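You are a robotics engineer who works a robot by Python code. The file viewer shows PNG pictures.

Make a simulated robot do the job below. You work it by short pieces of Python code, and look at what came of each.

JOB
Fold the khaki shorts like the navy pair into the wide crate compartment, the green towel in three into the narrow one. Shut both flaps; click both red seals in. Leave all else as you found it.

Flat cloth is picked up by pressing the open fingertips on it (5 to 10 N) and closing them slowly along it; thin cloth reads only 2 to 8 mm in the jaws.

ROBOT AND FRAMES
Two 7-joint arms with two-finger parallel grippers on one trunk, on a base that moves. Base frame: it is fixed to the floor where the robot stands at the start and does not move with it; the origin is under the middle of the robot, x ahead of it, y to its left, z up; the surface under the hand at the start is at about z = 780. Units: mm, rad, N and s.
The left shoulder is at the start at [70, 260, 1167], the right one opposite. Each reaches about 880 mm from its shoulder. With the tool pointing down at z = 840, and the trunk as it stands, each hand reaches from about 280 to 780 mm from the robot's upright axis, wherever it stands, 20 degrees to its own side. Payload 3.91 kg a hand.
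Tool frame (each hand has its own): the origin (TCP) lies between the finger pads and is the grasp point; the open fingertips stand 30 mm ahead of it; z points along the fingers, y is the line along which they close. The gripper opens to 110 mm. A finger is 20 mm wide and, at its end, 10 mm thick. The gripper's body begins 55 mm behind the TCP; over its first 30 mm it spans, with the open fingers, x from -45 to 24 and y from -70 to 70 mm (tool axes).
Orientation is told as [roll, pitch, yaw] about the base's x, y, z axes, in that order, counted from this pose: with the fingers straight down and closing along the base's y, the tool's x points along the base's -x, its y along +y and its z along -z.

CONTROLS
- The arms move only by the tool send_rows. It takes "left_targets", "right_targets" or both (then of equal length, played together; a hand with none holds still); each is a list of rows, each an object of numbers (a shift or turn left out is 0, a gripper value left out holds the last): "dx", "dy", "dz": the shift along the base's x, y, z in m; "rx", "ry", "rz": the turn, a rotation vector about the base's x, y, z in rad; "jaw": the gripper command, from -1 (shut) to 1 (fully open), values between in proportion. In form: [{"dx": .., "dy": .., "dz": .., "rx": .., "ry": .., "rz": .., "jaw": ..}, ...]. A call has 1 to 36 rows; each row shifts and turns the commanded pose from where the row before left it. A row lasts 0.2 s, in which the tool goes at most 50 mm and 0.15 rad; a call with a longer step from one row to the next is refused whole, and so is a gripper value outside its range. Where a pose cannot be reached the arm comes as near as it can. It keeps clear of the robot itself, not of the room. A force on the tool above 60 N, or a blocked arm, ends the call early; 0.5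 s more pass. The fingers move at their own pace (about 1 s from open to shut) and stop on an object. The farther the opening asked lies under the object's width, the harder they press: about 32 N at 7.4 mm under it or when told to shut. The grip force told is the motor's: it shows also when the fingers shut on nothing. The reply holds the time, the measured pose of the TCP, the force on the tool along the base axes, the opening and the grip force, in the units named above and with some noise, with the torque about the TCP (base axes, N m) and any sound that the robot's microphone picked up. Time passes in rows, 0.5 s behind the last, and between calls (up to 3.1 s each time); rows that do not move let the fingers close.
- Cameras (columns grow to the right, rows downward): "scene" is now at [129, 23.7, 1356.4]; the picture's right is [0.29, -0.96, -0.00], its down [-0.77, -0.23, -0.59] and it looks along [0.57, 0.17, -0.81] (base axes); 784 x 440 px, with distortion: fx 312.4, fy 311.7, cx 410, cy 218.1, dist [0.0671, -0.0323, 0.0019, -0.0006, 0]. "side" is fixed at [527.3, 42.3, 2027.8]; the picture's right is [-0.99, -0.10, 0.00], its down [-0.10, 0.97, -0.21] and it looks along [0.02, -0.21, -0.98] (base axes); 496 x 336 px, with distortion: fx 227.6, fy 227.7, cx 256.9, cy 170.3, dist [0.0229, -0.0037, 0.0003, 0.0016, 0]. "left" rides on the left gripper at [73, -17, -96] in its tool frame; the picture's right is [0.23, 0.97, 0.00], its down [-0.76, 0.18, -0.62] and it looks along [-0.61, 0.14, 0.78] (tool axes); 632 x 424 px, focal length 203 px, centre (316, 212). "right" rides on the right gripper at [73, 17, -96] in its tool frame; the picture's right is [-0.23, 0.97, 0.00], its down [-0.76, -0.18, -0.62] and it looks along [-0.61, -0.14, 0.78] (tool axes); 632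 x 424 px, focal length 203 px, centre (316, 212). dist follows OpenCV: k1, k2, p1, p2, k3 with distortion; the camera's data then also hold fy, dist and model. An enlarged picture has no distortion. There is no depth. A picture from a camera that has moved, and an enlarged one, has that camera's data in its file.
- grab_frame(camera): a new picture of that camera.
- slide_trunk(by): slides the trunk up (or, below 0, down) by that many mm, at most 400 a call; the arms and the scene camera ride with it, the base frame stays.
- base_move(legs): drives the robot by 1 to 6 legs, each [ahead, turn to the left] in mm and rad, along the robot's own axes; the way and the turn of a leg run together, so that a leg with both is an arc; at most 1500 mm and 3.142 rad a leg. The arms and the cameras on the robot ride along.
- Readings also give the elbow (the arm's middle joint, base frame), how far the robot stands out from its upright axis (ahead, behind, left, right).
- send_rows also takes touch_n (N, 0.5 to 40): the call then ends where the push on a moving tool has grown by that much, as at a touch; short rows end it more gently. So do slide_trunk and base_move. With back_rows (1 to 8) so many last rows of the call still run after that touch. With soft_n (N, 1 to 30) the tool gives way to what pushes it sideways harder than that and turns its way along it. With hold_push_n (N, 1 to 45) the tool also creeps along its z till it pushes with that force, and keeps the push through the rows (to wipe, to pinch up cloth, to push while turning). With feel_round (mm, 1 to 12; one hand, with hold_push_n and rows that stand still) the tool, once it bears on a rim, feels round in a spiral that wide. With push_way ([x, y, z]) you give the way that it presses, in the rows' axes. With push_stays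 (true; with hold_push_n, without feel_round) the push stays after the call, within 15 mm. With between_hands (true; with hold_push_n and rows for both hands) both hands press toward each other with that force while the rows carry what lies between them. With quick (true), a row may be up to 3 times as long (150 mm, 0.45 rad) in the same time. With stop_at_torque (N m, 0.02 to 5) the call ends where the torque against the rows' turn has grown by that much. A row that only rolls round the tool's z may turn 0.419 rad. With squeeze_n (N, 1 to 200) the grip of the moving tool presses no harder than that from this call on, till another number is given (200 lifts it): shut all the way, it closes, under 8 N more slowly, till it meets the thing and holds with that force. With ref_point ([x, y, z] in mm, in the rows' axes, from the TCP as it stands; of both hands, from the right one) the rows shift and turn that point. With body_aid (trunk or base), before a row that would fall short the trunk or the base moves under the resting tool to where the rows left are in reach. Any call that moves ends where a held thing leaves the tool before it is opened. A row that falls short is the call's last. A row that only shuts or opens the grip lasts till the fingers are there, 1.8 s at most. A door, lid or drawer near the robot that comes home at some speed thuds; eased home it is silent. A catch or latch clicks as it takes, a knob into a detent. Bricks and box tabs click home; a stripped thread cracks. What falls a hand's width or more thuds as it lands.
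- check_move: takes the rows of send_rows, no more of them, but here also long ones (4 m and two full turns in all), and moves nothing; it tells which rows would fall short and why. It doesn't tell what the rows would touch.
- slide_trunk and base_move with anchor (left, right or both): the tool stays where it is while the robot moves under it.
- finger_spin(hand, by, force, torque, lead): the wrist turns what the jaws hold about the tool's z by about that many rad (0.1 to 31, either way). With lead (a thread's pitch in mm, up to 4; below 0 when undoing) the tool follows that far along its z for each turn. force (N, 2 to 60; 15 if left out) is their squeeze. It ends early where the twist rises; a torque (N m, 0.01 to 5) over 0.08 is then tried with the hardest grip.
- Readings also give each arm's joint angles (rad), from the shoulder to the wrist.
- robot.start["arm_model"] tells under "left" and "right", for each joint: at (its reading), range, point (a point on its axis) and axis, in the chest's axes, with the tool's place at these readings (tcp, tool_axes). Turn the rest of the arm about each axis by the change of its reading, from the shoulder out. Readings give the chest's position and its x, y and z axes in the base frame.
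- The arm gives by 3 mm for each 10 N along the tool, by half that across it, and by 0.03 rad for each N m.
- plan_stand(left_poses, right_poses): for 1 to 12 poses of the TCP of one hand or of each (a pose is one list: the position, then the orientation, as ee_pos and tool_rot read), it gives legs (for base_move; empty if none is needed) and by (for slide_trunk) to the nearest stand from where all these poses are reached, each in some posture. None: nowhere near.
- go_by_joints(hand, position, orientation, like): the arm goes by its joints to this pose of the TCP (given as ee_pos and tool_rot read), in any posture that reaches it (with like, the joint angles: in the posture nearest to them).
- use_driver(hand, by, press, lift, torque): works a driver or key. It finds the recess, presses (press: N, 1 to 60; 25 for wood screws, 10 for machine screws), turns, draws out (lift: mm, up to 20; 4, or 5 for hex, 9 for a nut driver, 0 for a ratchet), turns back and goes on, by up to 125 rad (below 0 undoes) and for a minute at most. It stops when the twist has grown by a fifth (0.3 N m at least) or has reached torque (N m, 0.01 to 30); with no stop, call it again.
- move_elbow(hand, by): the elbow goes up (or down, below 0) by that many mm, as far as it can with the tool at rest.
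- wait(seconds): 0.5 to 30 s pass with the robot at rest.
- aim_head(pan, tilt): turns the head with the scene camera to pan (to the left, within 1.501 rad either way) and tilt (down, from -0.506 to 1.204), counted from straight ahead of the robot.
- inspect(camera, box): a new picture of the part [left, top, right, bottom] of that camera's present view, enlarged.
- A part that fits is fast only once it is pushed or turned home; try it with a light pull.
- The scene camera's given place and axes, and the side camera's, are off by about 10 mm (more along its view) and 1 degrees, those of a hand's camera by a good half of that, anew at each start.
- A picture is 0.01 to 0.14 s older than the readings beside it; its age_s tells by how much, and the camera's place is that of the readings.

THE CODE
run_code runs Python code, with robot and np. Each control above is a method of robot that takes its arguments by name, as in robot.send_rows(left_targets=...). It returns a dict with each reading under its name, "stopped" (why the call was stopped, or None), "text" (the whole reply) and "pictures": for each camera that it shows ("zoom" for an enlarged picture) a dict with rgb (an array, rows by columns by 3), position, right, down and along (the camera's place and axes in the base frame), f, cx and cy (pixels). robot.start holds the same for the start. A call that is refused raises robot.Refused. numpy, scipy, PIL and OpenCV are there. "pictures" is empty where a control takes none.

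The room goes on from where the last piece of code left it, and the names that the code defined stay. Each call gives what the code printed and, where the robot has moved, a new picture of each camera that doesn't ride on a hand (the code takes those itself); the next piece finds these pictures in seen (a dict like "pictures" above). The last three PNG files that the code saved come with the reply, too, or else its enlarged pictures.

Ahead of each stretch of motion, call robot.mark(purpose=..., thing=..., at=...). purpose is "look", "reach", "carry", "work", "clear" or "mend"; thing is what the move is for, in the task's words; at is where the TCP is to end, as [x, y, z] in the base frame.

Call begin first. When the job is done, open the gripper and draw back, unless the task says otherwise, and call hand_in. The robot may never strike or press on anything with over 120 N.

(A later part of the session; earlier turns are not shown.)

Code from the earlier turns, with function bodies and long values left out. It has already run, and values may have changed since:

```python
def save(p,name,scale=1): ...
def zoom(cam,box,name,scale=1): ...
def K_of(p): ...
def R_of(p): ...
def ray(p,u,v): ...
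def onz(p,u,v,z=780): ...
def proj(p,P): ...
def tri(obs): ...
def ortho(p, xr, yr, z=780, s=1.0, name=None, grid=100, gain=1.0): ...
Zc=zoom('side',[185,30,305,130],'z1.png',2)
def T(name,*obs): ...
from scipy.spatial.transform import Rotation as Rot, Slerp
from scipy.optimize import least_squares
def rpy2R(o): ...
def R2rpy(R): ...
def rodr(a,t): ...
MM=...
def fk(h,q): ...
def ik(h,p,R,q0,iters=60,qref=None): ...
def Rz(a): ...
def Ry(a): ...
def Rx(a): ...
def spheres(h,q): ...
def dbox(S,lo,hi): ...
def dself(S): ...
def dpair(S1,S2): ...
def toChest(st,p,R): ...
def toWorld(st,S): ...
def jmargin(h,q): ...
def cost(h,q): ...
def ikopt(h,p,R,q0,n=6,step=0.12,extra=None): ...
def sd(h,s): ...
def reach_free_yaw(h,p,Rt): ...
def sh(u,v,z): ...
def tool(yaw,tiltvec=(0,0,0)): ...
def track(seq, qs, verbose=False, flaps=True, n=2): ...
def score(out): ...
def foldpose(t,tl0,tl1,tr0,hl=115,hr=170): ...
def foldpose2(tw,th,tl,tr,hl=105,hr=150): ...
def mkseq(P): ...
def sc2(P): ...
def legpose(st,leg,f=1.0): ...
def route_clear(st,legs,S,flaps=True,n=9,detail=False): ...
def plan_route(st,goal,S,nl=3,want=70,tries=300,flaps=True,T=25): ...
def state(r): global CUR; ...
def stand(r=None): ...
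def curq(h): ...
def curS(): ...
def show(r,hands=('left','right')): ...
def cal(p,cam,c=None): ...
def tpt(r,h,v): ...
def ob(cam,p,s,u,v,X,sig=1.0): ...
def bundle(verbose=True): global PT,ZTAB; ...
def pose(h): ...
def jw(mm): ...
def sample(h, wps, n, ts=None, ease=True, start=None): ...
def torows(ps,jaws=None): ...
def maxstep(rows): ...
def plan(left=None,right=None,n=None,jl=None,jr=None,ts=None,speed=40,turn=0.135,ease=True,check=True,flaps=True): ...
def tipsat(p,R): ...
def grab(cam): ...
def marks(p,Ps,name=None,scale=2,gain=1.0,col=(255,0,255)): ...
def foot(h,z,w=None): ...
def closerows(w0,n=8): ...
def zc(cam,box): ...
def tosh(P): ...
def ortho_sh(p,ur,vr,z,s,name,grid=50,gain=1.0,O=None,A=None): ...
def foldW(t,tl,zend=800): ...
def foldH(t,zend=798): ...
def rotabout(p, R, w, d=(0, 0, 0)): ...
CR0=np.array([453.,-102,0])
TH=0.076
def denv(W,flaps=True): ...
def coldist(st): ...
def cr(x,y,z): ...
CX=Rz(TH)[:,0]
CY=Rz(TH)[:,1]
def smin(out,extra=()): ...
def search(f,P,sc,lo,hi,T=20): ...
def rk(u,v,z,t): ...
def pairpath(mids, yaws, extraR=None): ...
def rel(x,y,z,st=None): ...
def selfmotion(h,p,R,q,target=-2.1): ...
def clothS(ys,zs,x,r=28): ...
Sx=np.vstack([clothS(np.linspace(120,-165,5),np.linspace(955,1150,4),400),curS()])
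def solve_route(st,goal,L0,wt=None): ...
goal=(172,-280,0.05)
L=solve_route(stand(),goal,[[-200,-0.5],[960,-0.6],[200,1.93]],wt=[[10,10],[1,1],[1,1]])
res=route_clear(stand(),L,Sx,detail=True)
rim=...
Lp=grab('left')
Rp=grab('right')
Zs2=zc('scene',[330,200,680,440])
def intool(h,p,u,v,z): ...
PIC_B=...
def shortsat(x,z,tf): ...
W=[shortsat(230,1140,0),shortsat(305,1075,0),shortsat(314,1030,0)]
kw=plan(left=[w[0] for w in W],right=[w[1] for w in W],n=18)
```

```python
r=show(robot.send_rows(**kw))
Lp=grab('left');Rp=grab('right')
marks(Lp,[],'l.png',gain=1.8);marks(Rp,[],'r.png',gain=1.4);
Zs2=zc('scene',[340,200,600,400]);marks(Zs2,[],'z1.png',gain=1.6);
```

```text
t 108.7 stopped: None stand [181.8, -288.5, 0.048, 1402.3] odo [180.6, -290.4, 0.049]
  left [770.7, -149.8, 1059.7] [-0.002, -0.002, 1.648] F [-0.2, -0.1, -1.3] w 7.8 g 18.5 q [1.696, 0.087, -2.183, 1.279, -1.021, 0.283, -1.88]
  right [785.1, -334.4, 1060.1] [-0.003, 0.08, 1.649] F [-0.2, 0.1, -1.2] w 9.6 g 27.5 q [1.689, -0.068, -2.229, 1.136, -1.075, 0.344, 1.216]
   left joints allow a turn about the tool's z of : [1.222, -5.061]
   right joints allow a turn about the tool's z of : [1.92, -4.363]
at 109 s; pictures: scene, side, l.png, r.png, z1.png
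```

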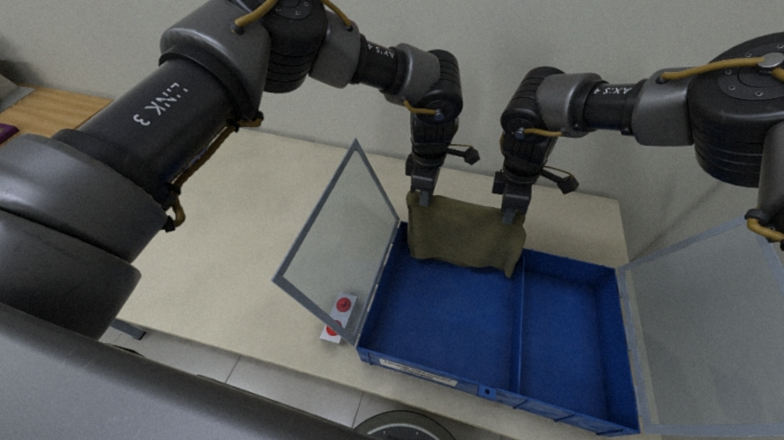

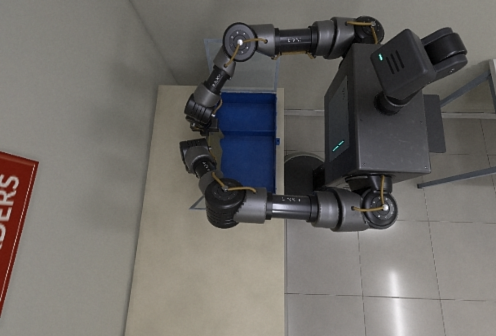

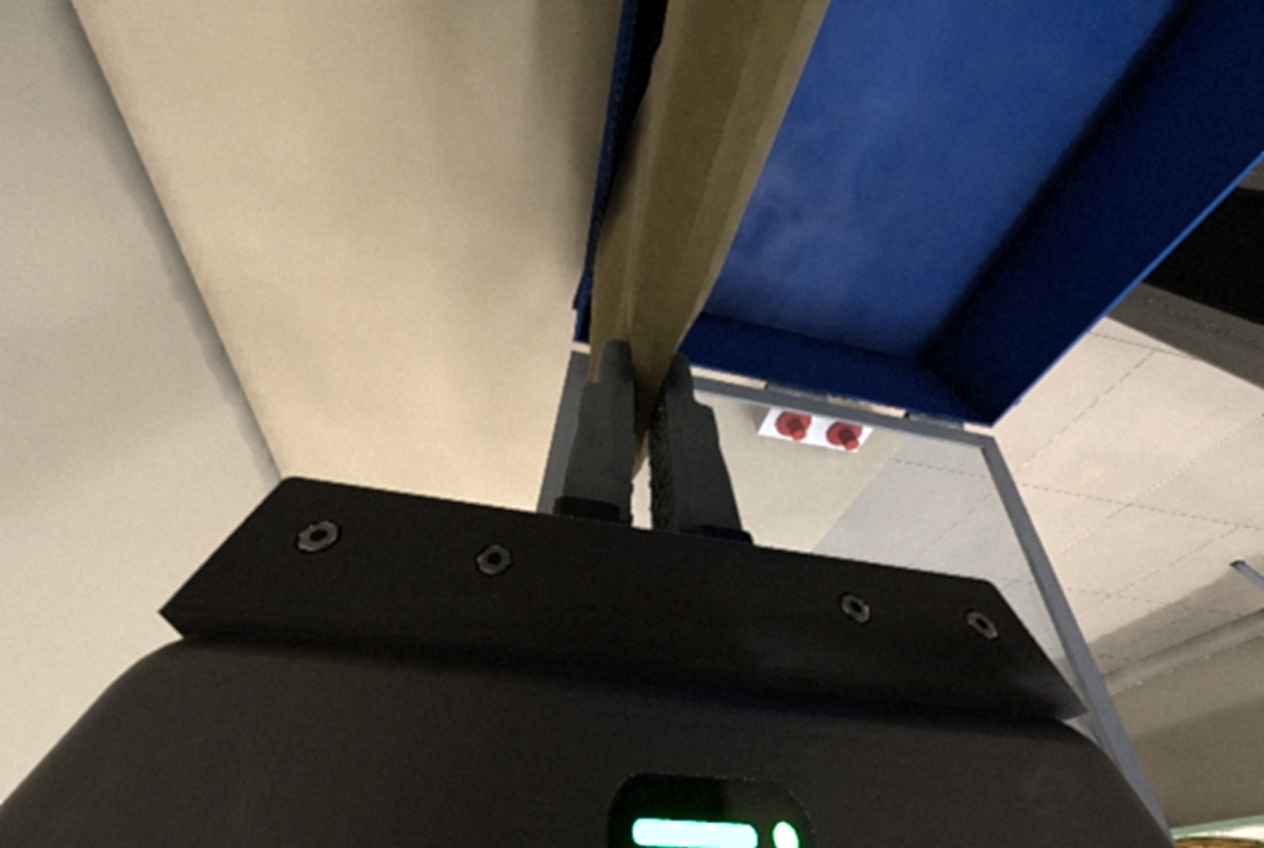

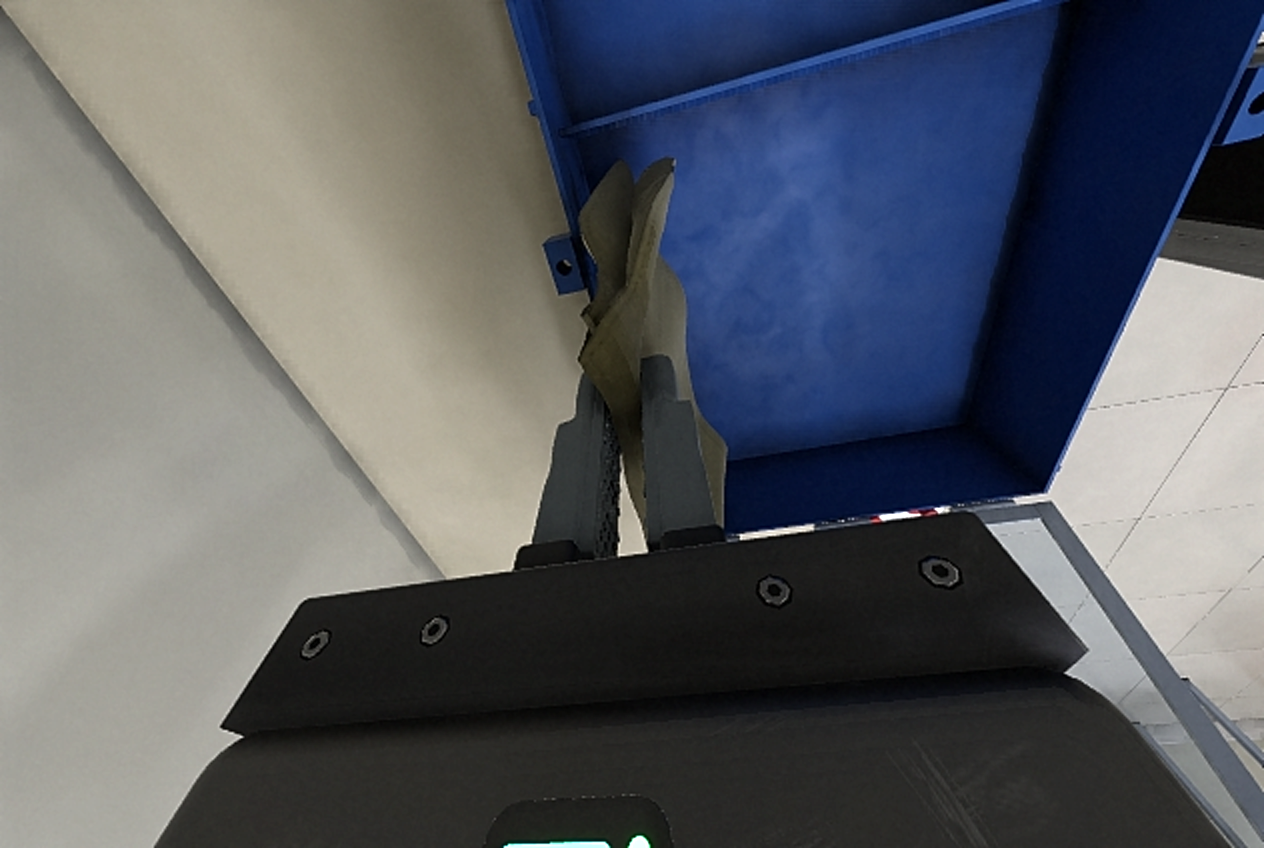

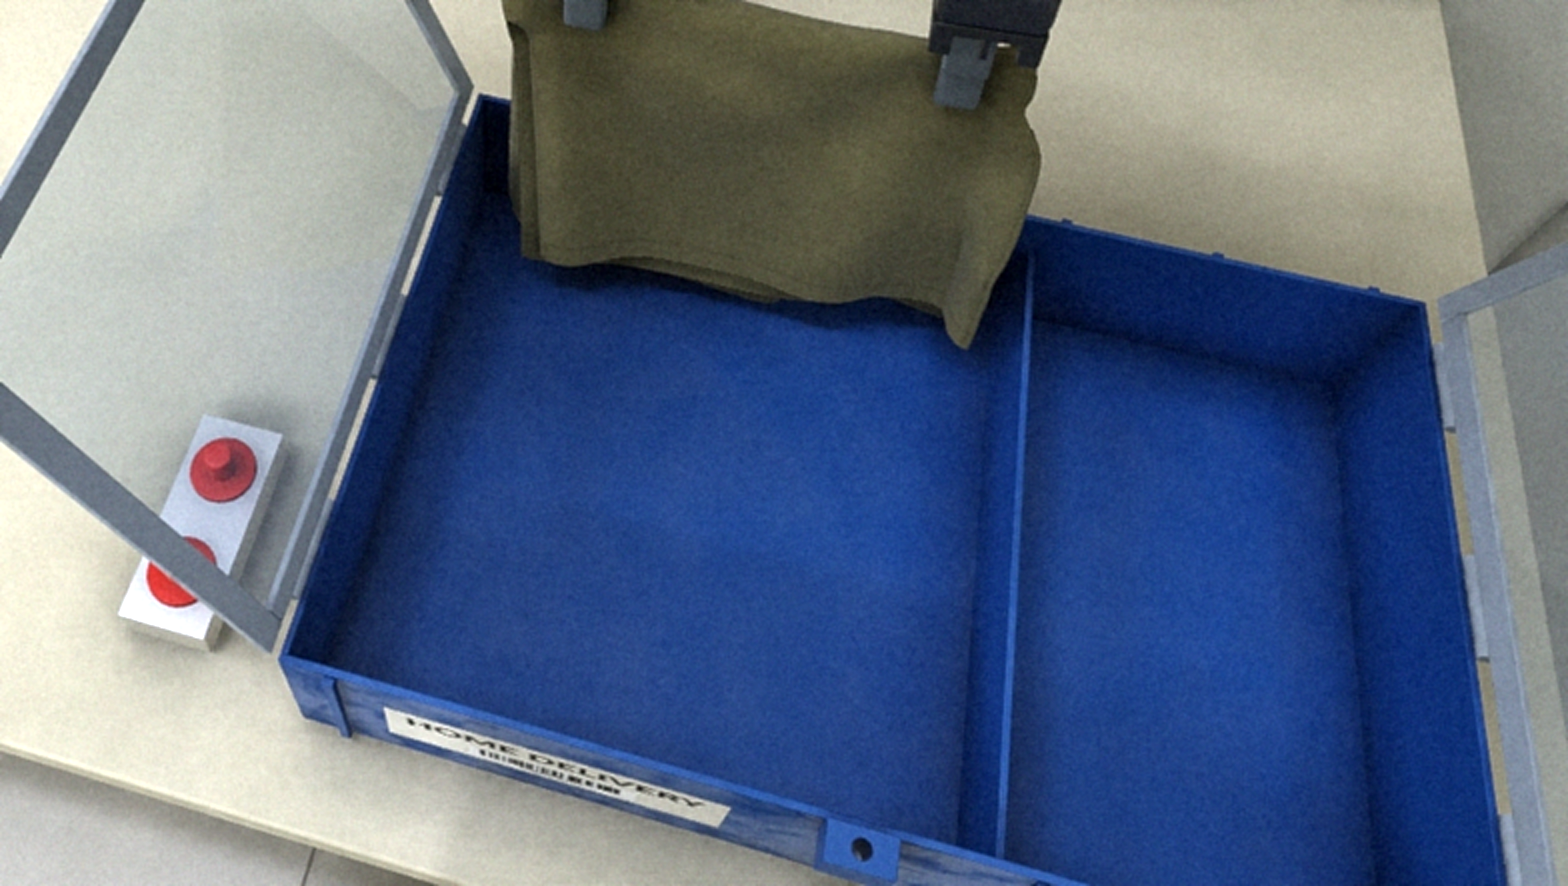

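```python
def tocr(P): return Rz(TH).T@(np.array(P,float)-CR0)
X,res=tri([(Zs2,965/2,348/2),(Rp,672/2,160/2)]);print('hem corner',tocr(X),res)
W=[shortsat(308,1006,0),shortsat(272,978,0.03),shortsat(236,950,0.08),shortsat(184,900,0.2),shortsat(136,850,0.32),shortsat(108,820,0.38)]
kw=plan(left=[w[0] for w in W],right=[w[1] for w in W],n=28,ts=[0.08,0.23,0.38,0.62,0.86,1])
def boxpts(p,R,w=10):
    a=[(x,y,z) for x in (-45,24) for y in (-58,58) for z in np.linspace(-55,-125,8)]
    return np.array([p+R@np.array(v,float) for v in a])
for w in W[-2:]:
    B=np.array([tocr(x) for x in boxpts(*w[0])]); print('min x under rim',B[B[:,2]<895][:,0].min() if (B[:,2]<895).any() else None,'max y',B[:,1].max())
```

```text
hem corner [ 277.9 -315.4  838.1] [np.float64(0.15142059969753371), np.float64(0.15142059969755817)]
rows 28 step [14.76, 0.02]  | left err0 jm0.39 self54 lflap -35 | right err0 jm0.29 self40 crate -7 pair 27
  check: every row is in reach
min x under rim None max y -25.99999999999998
min x under rim 18.900006542328995 max y -25.999999999999954
at 109 s; pictures: scene, side
```

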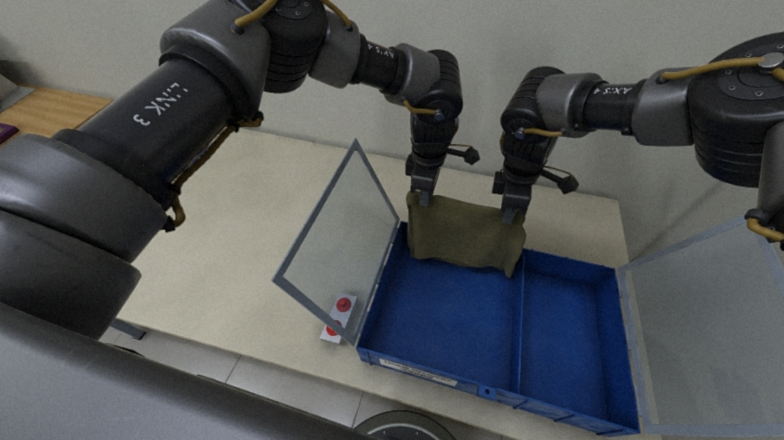

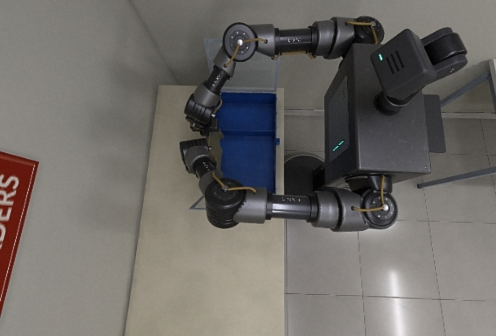

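```python
def manifold(h,st,P,q,q3s,flaps=True):
    p,R=toChest(st,*P); out=[]
    for q3 in q3s:
        m=MM[h];old=m['rng'].copy();m['rng'][2]=[q3-0.0401,q3+0.0401]
        q0=np.array(q,float);q0[2]=q3
        q2,e,ea=ik(h,p,R,q0,iters=150); m['rng'][:]=old
        S=spheres(h,q2);d=denv(toWorld(st,S),flaps)
        out.append((q2,e,d,dself(S)))
    return out
for w in W[-3:]:
    print(tocr(w[0][0]))
    for q,e,d,s in manifold('left',stand(),w[0],curq('left'),(-1.8,-2.0,-2.2,-2.4)):
        print('  ',np.round(q,2).tolist(),round(e),round(d['lflap']),round(s),'elbow',tocr(toWorld(stand(),spheres('left',q))[6,:3]))
o=track([(stand(),{'left':w[0],'right':w[1]}) for w in W],{h:curq(h) for h in ('left','right')},True,n=1)
```

```text
[178.  -71.  929.4]
   [1.19, 0.27, -1.8, 1.7, -1.26, -0.6, -1.71] 0 36 65 elbow [ 138.2  155.8 1259. ]
   [1.31, 0.23, -2.0, 1.72, -1.11, -0.52, -1.64] 0 53 64 elbow [ 153.2  140.7 1294.4]
   [1.43, 0.16, -2.2, 1.74, -0.95, -0.45, -1.56] 0 54 60 elbow [ 164.3  116.9 1329.9]
   [1.53, 0.06, -2.4, 1.76, -0.78, -0.38, -1.47] 0 54 54 elbow [ 170.    84.1 1363.9]
[126.6 -71.  878.5]
   [1.0, 0.28, -1.8, 1.76, -1.23, -0.93, -1.7] 0 -24 60 elbow [ 102.9  159.5 1194.4]
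   [1.12, 0.23, -2.0, 1.77, -1.12, -0.85, -1.6] 0 -1 59 elbow [ 125.6  140.8 1226.9]
   [1.23, 0.15, -2.2, 1.79, -0.99, -0.78, -1.49] 0 30 55 elbow [ 143.9  113.2 1260.5]
   [1.34, 0.04, -2.4, 1.8, -0.85, -0.71, -1.38] 0 33 49 elbow [ 155.7   76.  1293.6]
[ 96.9 -71.  847.9]
   [0.87, 0.29, -1.8, 1.75, -1.13, -1.11, -1.8] 0 -35 57 elbow [  73.8  165.7 1158.2]
   [1.0, 0.23, -2.0, 1.76, -1.07, -1.03, -1.64] 0 -40 55 elbow [ 101.3  143.  1187.5]
   [1.11, 0.14, -2.2, 1.77, -0.99, -0.95, -1.5] 0 -6 51 elbow [ 123.7  112.3 1218. ]
   [1.21, 0.03, -2.4, 1.78, -0.89, -0.88, -1.36] 0 22 44 elbow [ 138.9   72.3 1248.6]
l e0 j5 0.40 self57 lflap91 q[ 1.6  0.1 -2.1  1.3 -1.1  0.2 -1.9] | r e0 j2 0.34 self43 crate123 q[ 1.6 -0.1 -2.2  1.1 -1.1  0.3  1.2] pair 27
l e0 j5 0.43 self61 lflap81 q[ 1.6  0.1 -2.1  1.4 -1.   0.1 -1.8] | r e0 j5 0.37 self48 crate112 q[ 1.6 -0.  -2.1  1.3 -1.1  0.1  1.3] pair 27
l e0 j3 0.45 self63 lflap72 q[ 1.5  0.2 -2.1  1.6 -1.  -0.1 -1.7] | r e0 j5 0.40 self50 crate116 q[ 1.5  0.  -2.1  1.5 -1.1 -0.1  1.4] pair 27
l e0 j5 0.44 self63 lflap54 q[ 1.4  0.2 -2.1  1.7 -1.  -0.5 -1.6] | r e0 j5 0.37 self50 crate85 q[ 1.4  0.1 -2.1  1.6 -1.1 -0.4  1.6] pair 27
l e0 j5 0.42 self57 lflap17 q[ 1.2  0.2 -2.1  1.8 -1.  -0.8 -1.5] | r e0 j5 0.33 self44 crate40 q[ 1.2  0.  -2.1  1.7 -1.1 -0.7  1.7] pair 27
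l e0 j5 0.43 self53 lflap-23 q[ 1.1  0.2 -2.1  1.8 -1.  -1.  -1.6] | r e0 j5 0.30 self40 crate-7 q[ 1.1  0.  -2.1  1.7 -1.2 -0.9  1.7] pair 27
at 109 s; pictures: none, as the robot has not moved
```

```python
W=[shortsat(308,1006,0),shortsat(272,978,0.02),shortsat(234,950,0.06),shortsat(178,900,0.14)]
kw=plan(left=[w[0] for w in W],right=[w[1] for w in W],n=18,ts=[0.13,0.37,0.62,1])
r=show(robot.send_rows(**kw)); print('elbow',tocr(r['left_elbow']))
for w in (shortsat(130,855,0.2),shortsat(94,826,0.25),shortsat(55,818,0.02)):
    print(tocr(w[0][0]))
    for q,e,d,s in manifold('left',stand(),w[0],curq('left'),(-2.0,-2.2,-2.4)):
        print('  ',np.round(q,2).tolist(),round(e),round(d['lflap']),round(s),'elbow',tocr(toWorld(stand(),spheres('left',q))[6,:3]))
Lp=grab('left');Rp=grab('right')
marks(Lp,[],'l.png',gain=1.8);marks(Rp,[],'r.png',gain=1.4);
Zs2=zc('scene',[340,200,600,400]);marks(Zs2,[],'z1.png',gain=1.6);
```

```text
rows 18 step [14.23, 0.01]  | left err0 jm0.39 self57 lflap 54 | right err0 jm0.33 self43 crate 85 pair 27
  check: every row is in reach
t 113.3 stopped: None stand [181.3, -288.4, 0.048, 1401.6] odo [180.6, -290.4, 0.049]
  left [631.8, -159.5, 930.8] [-0.141, 0.003, 1.642] F [-0.2, 0.1, -0.7] w 7.8 g 18.4 q [1.429, 0.168, -2.18, 1.731, -0.958, -0.374, -1.587]
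  right [645.4, -343.8, 929.6] [-0.14, 0.082, 1.63] F [-0.5, -0.2, -0.7] w 9.6 g 27.8 q [1.424, 0.033, -2.178, 1.623, -1.049, -0.316, 1.585]
   left joints allow a turn about the tool's z of : [1.571, -4.712]
   right joints allow a turn about the tool's z of : [1.571, -4.712]
elbow [ 163.7  120.9 1331. ]
[124.  -71.  884.4]
   [1.17, 0.23, -2.0, 1.76, -1.11, -0.68, -1.61] 0 14 60 elbow [ 133.3  140.8 1242.7]
   [1.28, 0.15, -2.2, 1.78, -0.97, -0.61, -1.52] 0 38 57 elbow [ 149.8  115.2 1276.9]
   [1.39, 0.05, -2.4, 1.79, -0.8, -0.54, -1.42] 0 38 51 elbow [ 160.2   80.2 1310.3]
[ 86.6 -71.  855.1]
   [1.05, 0.22, -2.0, 1.77, -1.12, -0.86, -1.59] 0 -25 56 elbow [ 111.5  140.5 1202.4]
   [1.16, 0.14, -2.2, 1.79, -0.99, -0.79, -1.49] 0 7 53 elbow [ 132.2  112.8 1234.5]
   [1.27, 0.03, -2.4, 1.8, -0.85, -0.72, -1.37] 0 27 46 elbow [ 146.3   75.2 1266.7]
[ 54.4 -71.  848. ]
   [1.06, 0.22, -2.0, 1.74, -1.11, -0.6, -1.62] 0 -22 56 elbow [ 113.8  140.4 1206. ]
   [1.17, 0.15, -2.2, 1.76, -0.95, -0.53, -1.54] 0 8 54 elbow [ 133.7  115.5 1237.9]
   [1.28, 0.05, -2.4, 1.78, -0.79, -0.47, -1.44] 0 28 48 elbow [ 147.7   81.2 1269.7]
at 114 s; pictures: scene, side, l.png, r.png, z1.png
```

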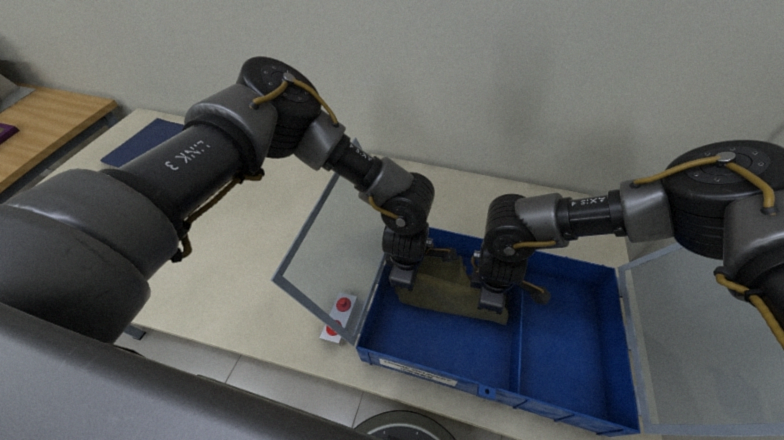

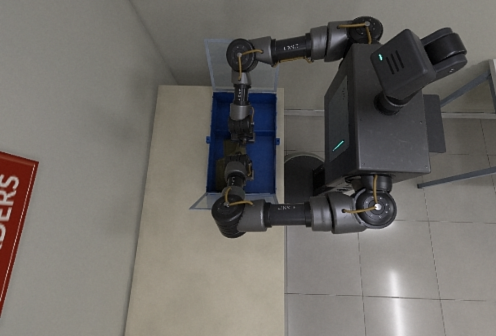

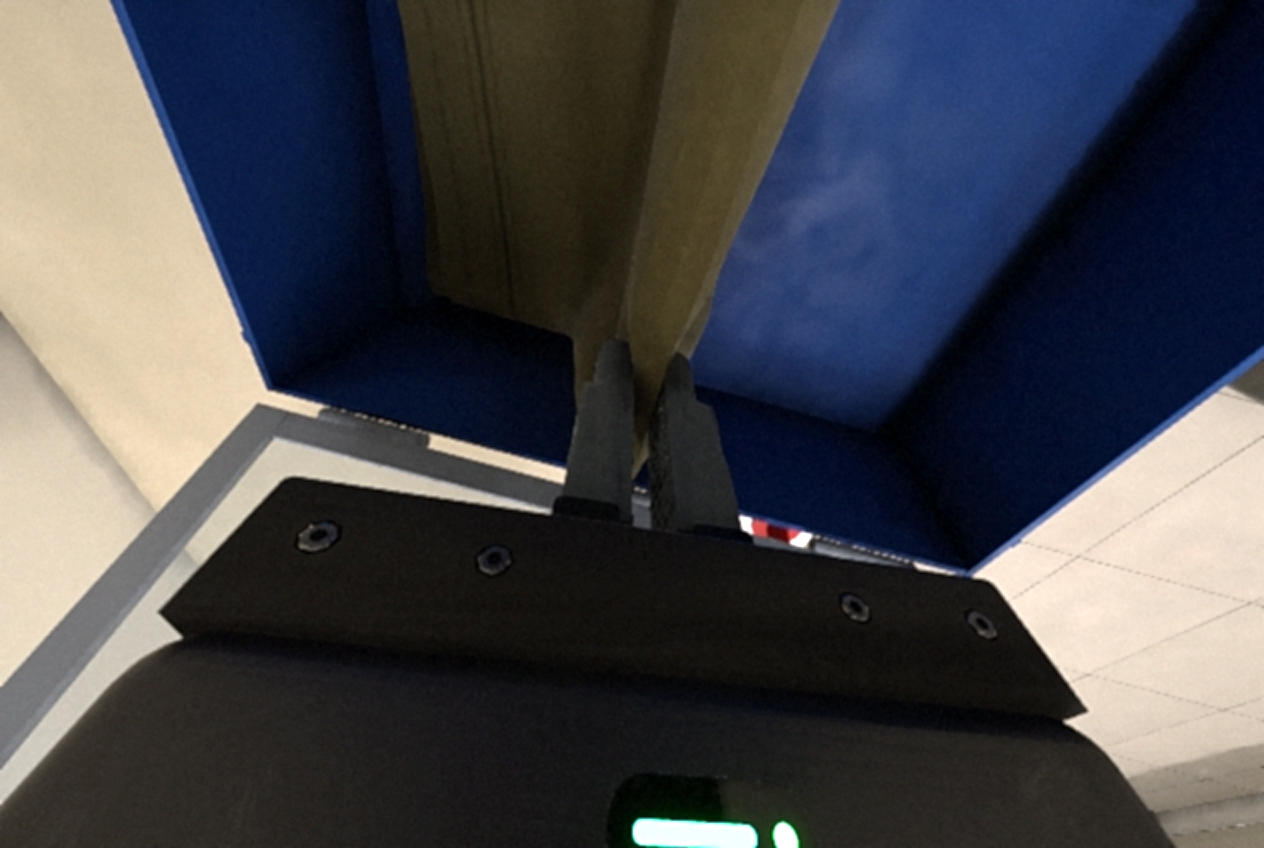

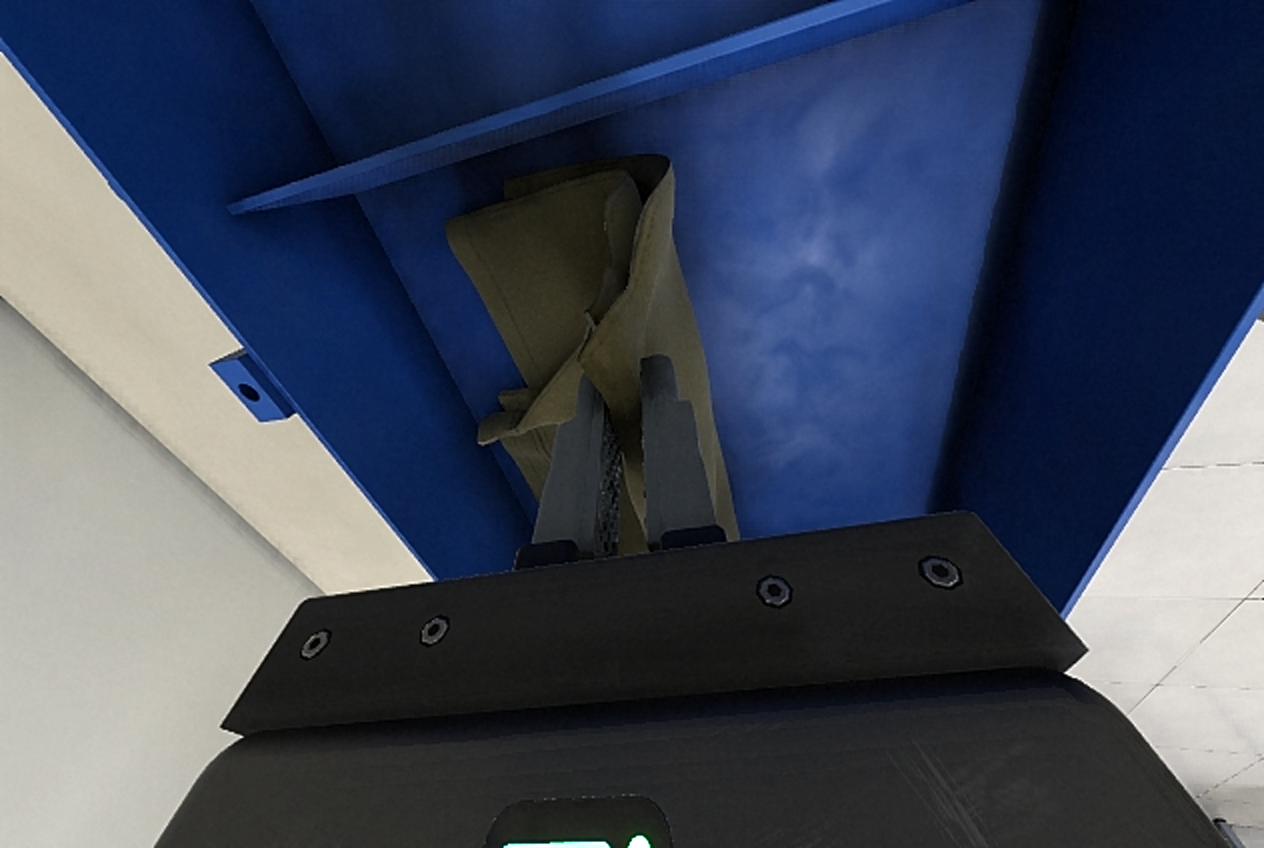

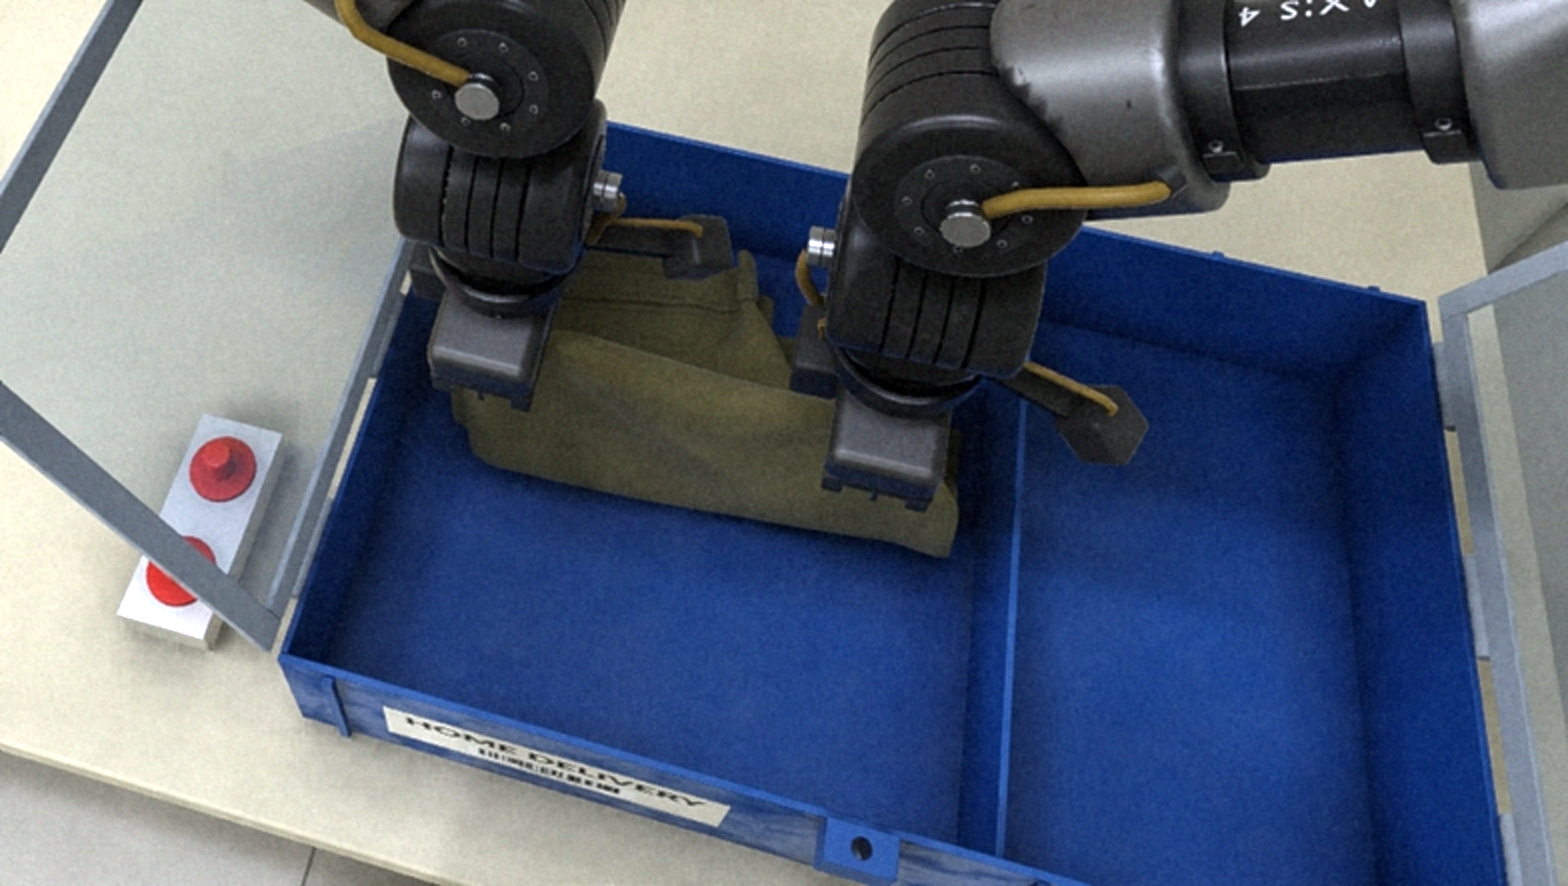

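```python
r=show(robot.move_elbow(hand='left',by=42)); print('elbow',tocr(r['left_elbow']))
W=[shortsat(128,857,0.2),shortsat(112,842,0.23)]
kw=plan(left=[w[0] for w in W],right=[w[1] for w in W],n=8,ts=[0.72,1])
if r['left_joint angles'][2]<-2.35:
    r=show(robot.send_rows(**kw)); print('elbow',tocr(r['left_elbow']),denv(toWorld(stand(),spheres('left',curq('left')))))
```

```text
t 114.3 stopped: None stand [181.3, -289.4, 0.048, 1401.2] odo [180.6, -290.4, 0.049]
  left [631.6, -160.5, 930.9] [-0.14, 0.002, 1.642] F [-0.4, 0.2, -0.4] w 7.8 g 18.6 q [1.541, 0.066, -2.396, 1.752, -0.764, -0.302, -1.487]
  right [645.5, -344.4, 929.9] [-0.14, 0.08, 1.63] F [-0.3, -0.3, -0.8] w 9.6 g 28.2 q [1.426, 0.033, -2.178, 1.623, -1.051, -0.314, 1.587]
elbow [ 170.    86.3 1367. ]
rows 8 step [14.99, 0.01]  | left err0 jm0.24 self57 lflap 12 | right err0 jm0.32 self44 crate 27 pair 27
  check: every row is in reach
t 117.0 stopped: None stand [181.4, -288.6, 0.048, 1400.9] odo [180.6, -290.4, 0.049]
  left [563.3, -163.7, 870.9] [-0.23, -0.002, 1.649] F [-0.5, -0.2, -0.4] w 7.4 g 18.5 q [1.215, 0.157, -2.18, 1.794, -1.004, -0.712, -1.499]
  right [577.3, -348.8, 871.3] [-0.229, 0.075, 1.628] F [-0.1, 0.0, -0.2] w 9.6 g 27.0 q [1.241, 0.014, -2.217, 1.705, -1.077, -0.627, 1.71]
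   left joints allow a turn about the tool's z of : [1.571, -4.712]
   right joints allow a turn about the tool's z of : [1.396, -4.887]
elbow [ 140.3  117.7 1253. ] {'table': np.float64(118.38185193231448), 'crate': np.float64(27.182616702789716), 'lflap': np.float64(22.285031614853935), 'rflap': np.float64(387.14124671057635), 'wall': np.float64(503.3528323829695)}
at 117 s; pictures: scene, side
```

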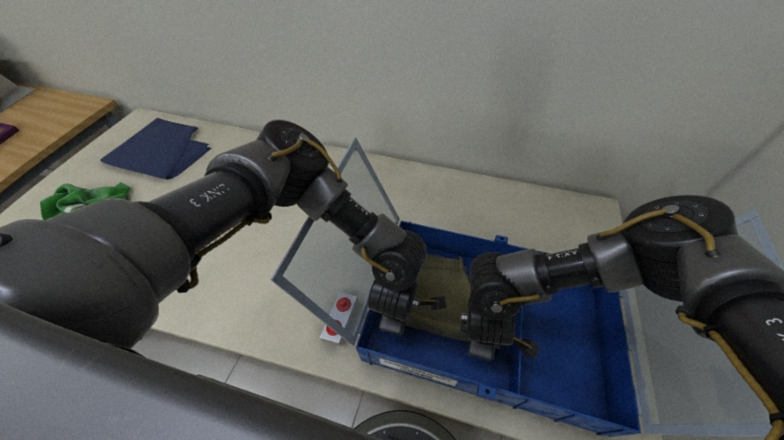

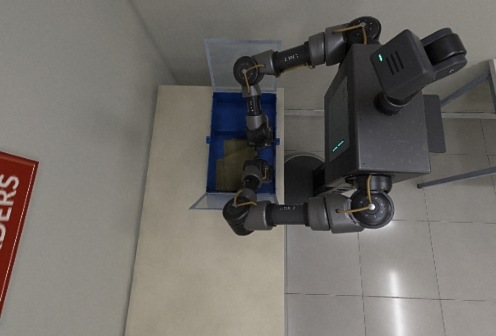

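```python
def shortsat2(x,z,tf,ts):
    Q=Rot.from_rotvec(CX*ts).as_matrix()
    return tipsat(cr(x,-71,z),Q@tool(TH+np.pi/2,-CY*tf)),tipsat(cr(x,-258.5,z),Q@Rot.from_rotvec(-CY*tf).as_matrix()@tool(TH+np.pi/2,-CX*0.08))
for w in (shortsat2(92,822,0.25,0.0),shortsat2(92,822,0.25,0.12),shortsat2(92,822,0.25,0.2),shortsat2(52,816,0.0,0.16)):
    for q,e,d,s in manifold('left',stand(),w[0],curq('left'),(-2.18,)):
        print('  ',np.round(q,2).tolist(),round(e),round(d['lflap']),round(d['crate']),round(s),'elbow',tocr(toWorld(stand(),spheres('left',q))[6,:3]))
    for q,e,d,s in manifold('right',stand(),w[1],curq('right'),(-2.2,)): print('    right',round(d['crate']),round(d['rflap']))
Lp=grab('left');Rp=grab('right')
marks(Lp,[],'l.png',gain=2.0);marks(Rp,[],'r.png',gain=1.6);
```

```text
[1.14, 0.15, -2.18, 1.78, -1.0, -0.8, -1.51] 0 0 -3 53 elbow [ 128.8  116.2 1227.4]
    right -4 185
   [1.13, 0.05, -2.18, 1.71, -1.19, -0.74, -1.37] 0 16 -2 42 elbow [ 127.8   75.3 1224.7]
    right -2 147
   [1.12, -0.02, -2.18, 1.65, -1.29, -0.7, -1.31] 0 23 -3 35 elbow [ 123.8   50.9 1221.3]
    right -2 120
   [1.15, 0.03, -2.18, 1.66, -1.16, -0.45, -1.42] 0 24 -2 41 elbow [ 130.1   68.  1230.1]
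    right -2 137
at 118 s; pictures: l.png, r.png
```

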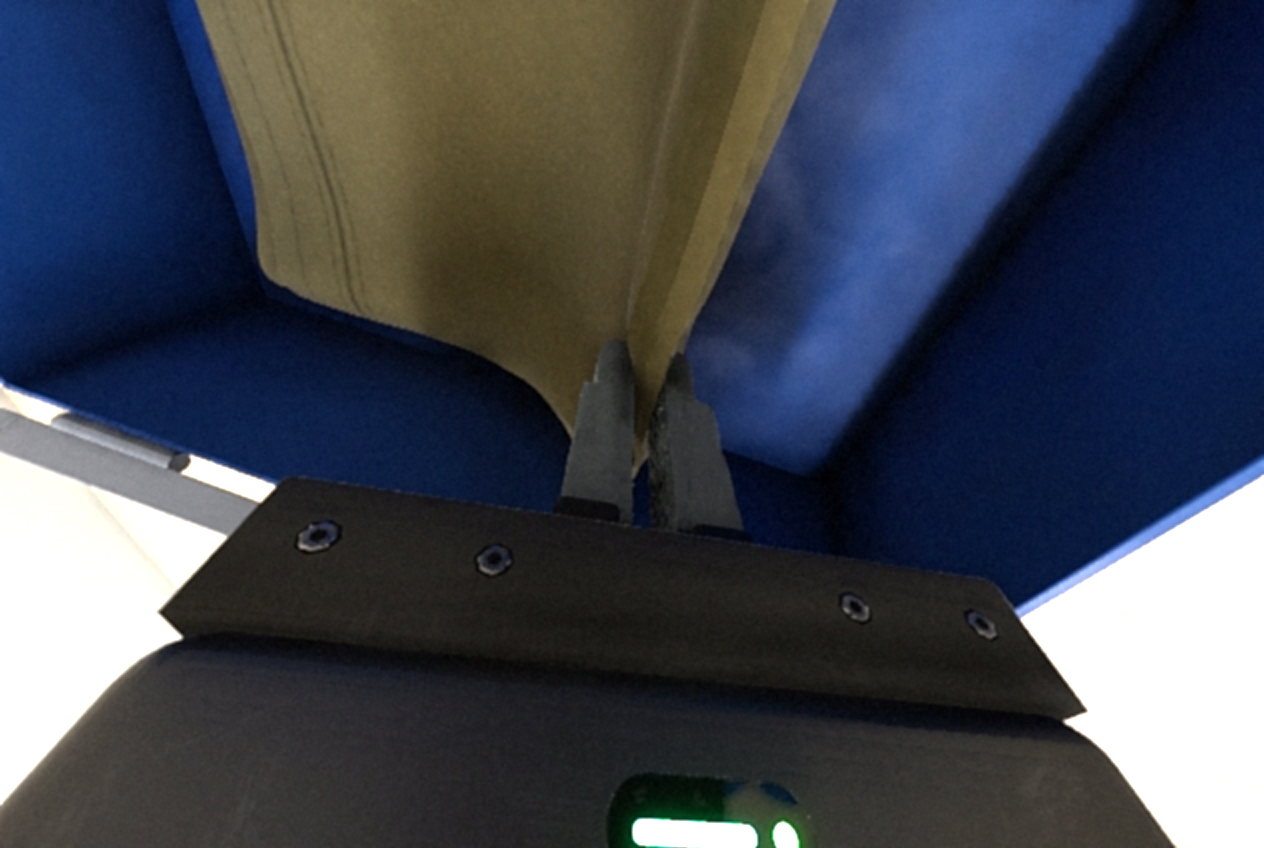

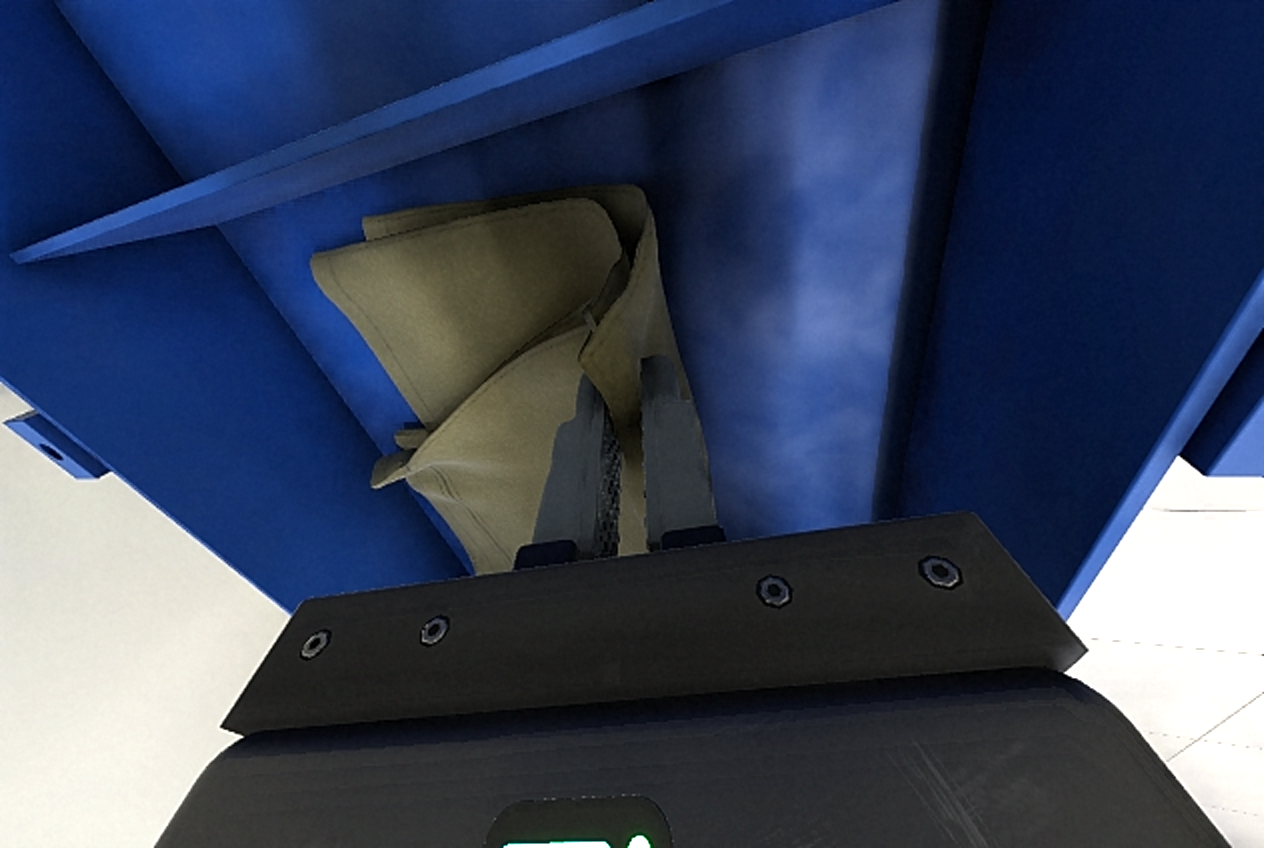

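```python
W=[shortsat2(98,833,0.23,0.12),shortsat2(87,827,0.22,0.17)]
kw=plan(left=[w[0] for w in W],right=[w[1] for w in W],n=6,ts=[0.6,1])
r=show(robot.send_rows(**kw))
W=[shortsat2(85,826,0.2,0.17),shortsat2(68,821,0.08,0.18),shortsat2(46,817,-0.03,0.18)]
for w in W:
    for k in (0,1):
        B=np.array([tocr(x) for x in boxpts(*w[k])]); print(round(np.hypot(np.maximum(np.abs(B[:,0]-2)-2,0),np.maximum(B[:,2]-889,0)).min()),end=' ')
j=[jw(22),jw(30),jw(34)]+[jw(34)]*10
kw=plan(left=[w[0] for w in W],right=[w[1] for w in W],n=10,ts=[0.25,0.6,1],jl=j,jr=j)
robot.mark(purpose='clear',thing='folded khaki shorts, let go in the wide compartment',at=W[-1][0][0].tolist())
r=show(robot.send_rows(**kw))
Lp=grab('left');Rp=grab('right')
marks(Lp,[],'l.png',gain=2.0);marks(Rp,[],'r.png',gain=1.6);
```

```text
rows 6 step [6.36, 0.04]  | left err0 jm0.23 self38 crate 2 | right err0 jm0.36 self46 crate 2 pair 25
  check: every row is in reach
t 119.8 stopped: None stand [181.4, -289.1, 0.048, 1402.0] odo [180.6, -290.4, 0.049]
  left [539.3, -172.3, 856.0] [-0.216, -0.164, 1.649] F [0.1, -1.0, 0.1] w 7.4 g 18.9 q [1.159, -0.003, -2.204, 1.691, -1.229, -0.661, -1.312]
  right [552.9, -356.6, 855.8] [-0.222, -0.087, 1.63] F [0.2, 0.8, -0.7] w 9.6 g 27.5 q [1.152, 0.183, -2.173, 1.794, -0.86, -0.763, 1.497]
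   left joints allow a turn about the tool's z of : [1.745, -4.363]
   right joints allow a turn about the tool's z of : [5.236, -4.712]
8 9 7 9 13 15 rows 10 step [6.19, 0.04]  | left err0 jm0.24 self38 crate -1 | right err0 jm0.45 self58 crate -0 pair 25
  check: every row is in reach
t 122.7 stopped: None stand [181.3, -288.6, 0.048, 1400.9] odo [180.6, -290.4, 0.049]
  left [505.1, -174.0, 845.8] [0.028, -0.183, 1.641] F [0.0, 0.4, 0.0] w 33.7 g 0.5 q [1.131, 0.024, -2.149, 1.637, -1.21, -0.429, -1.422]
  right [519.3, -358.9, 847.4] [0.031, -0.099, 1.655] F [-0.1, -0.4, -0.1] w 33.7 g 0.0 q [1.15, 0.199, -2.154, 1.752, -0.866, -0.478, 1.429]
   left joints allow a turn about the tool's z of : [1.745, -4.538]
   right joints allow a turn about the tool's z of : [1.745, -4.538]
at 123 s; pictures: scene, side, l.png, r.png
```

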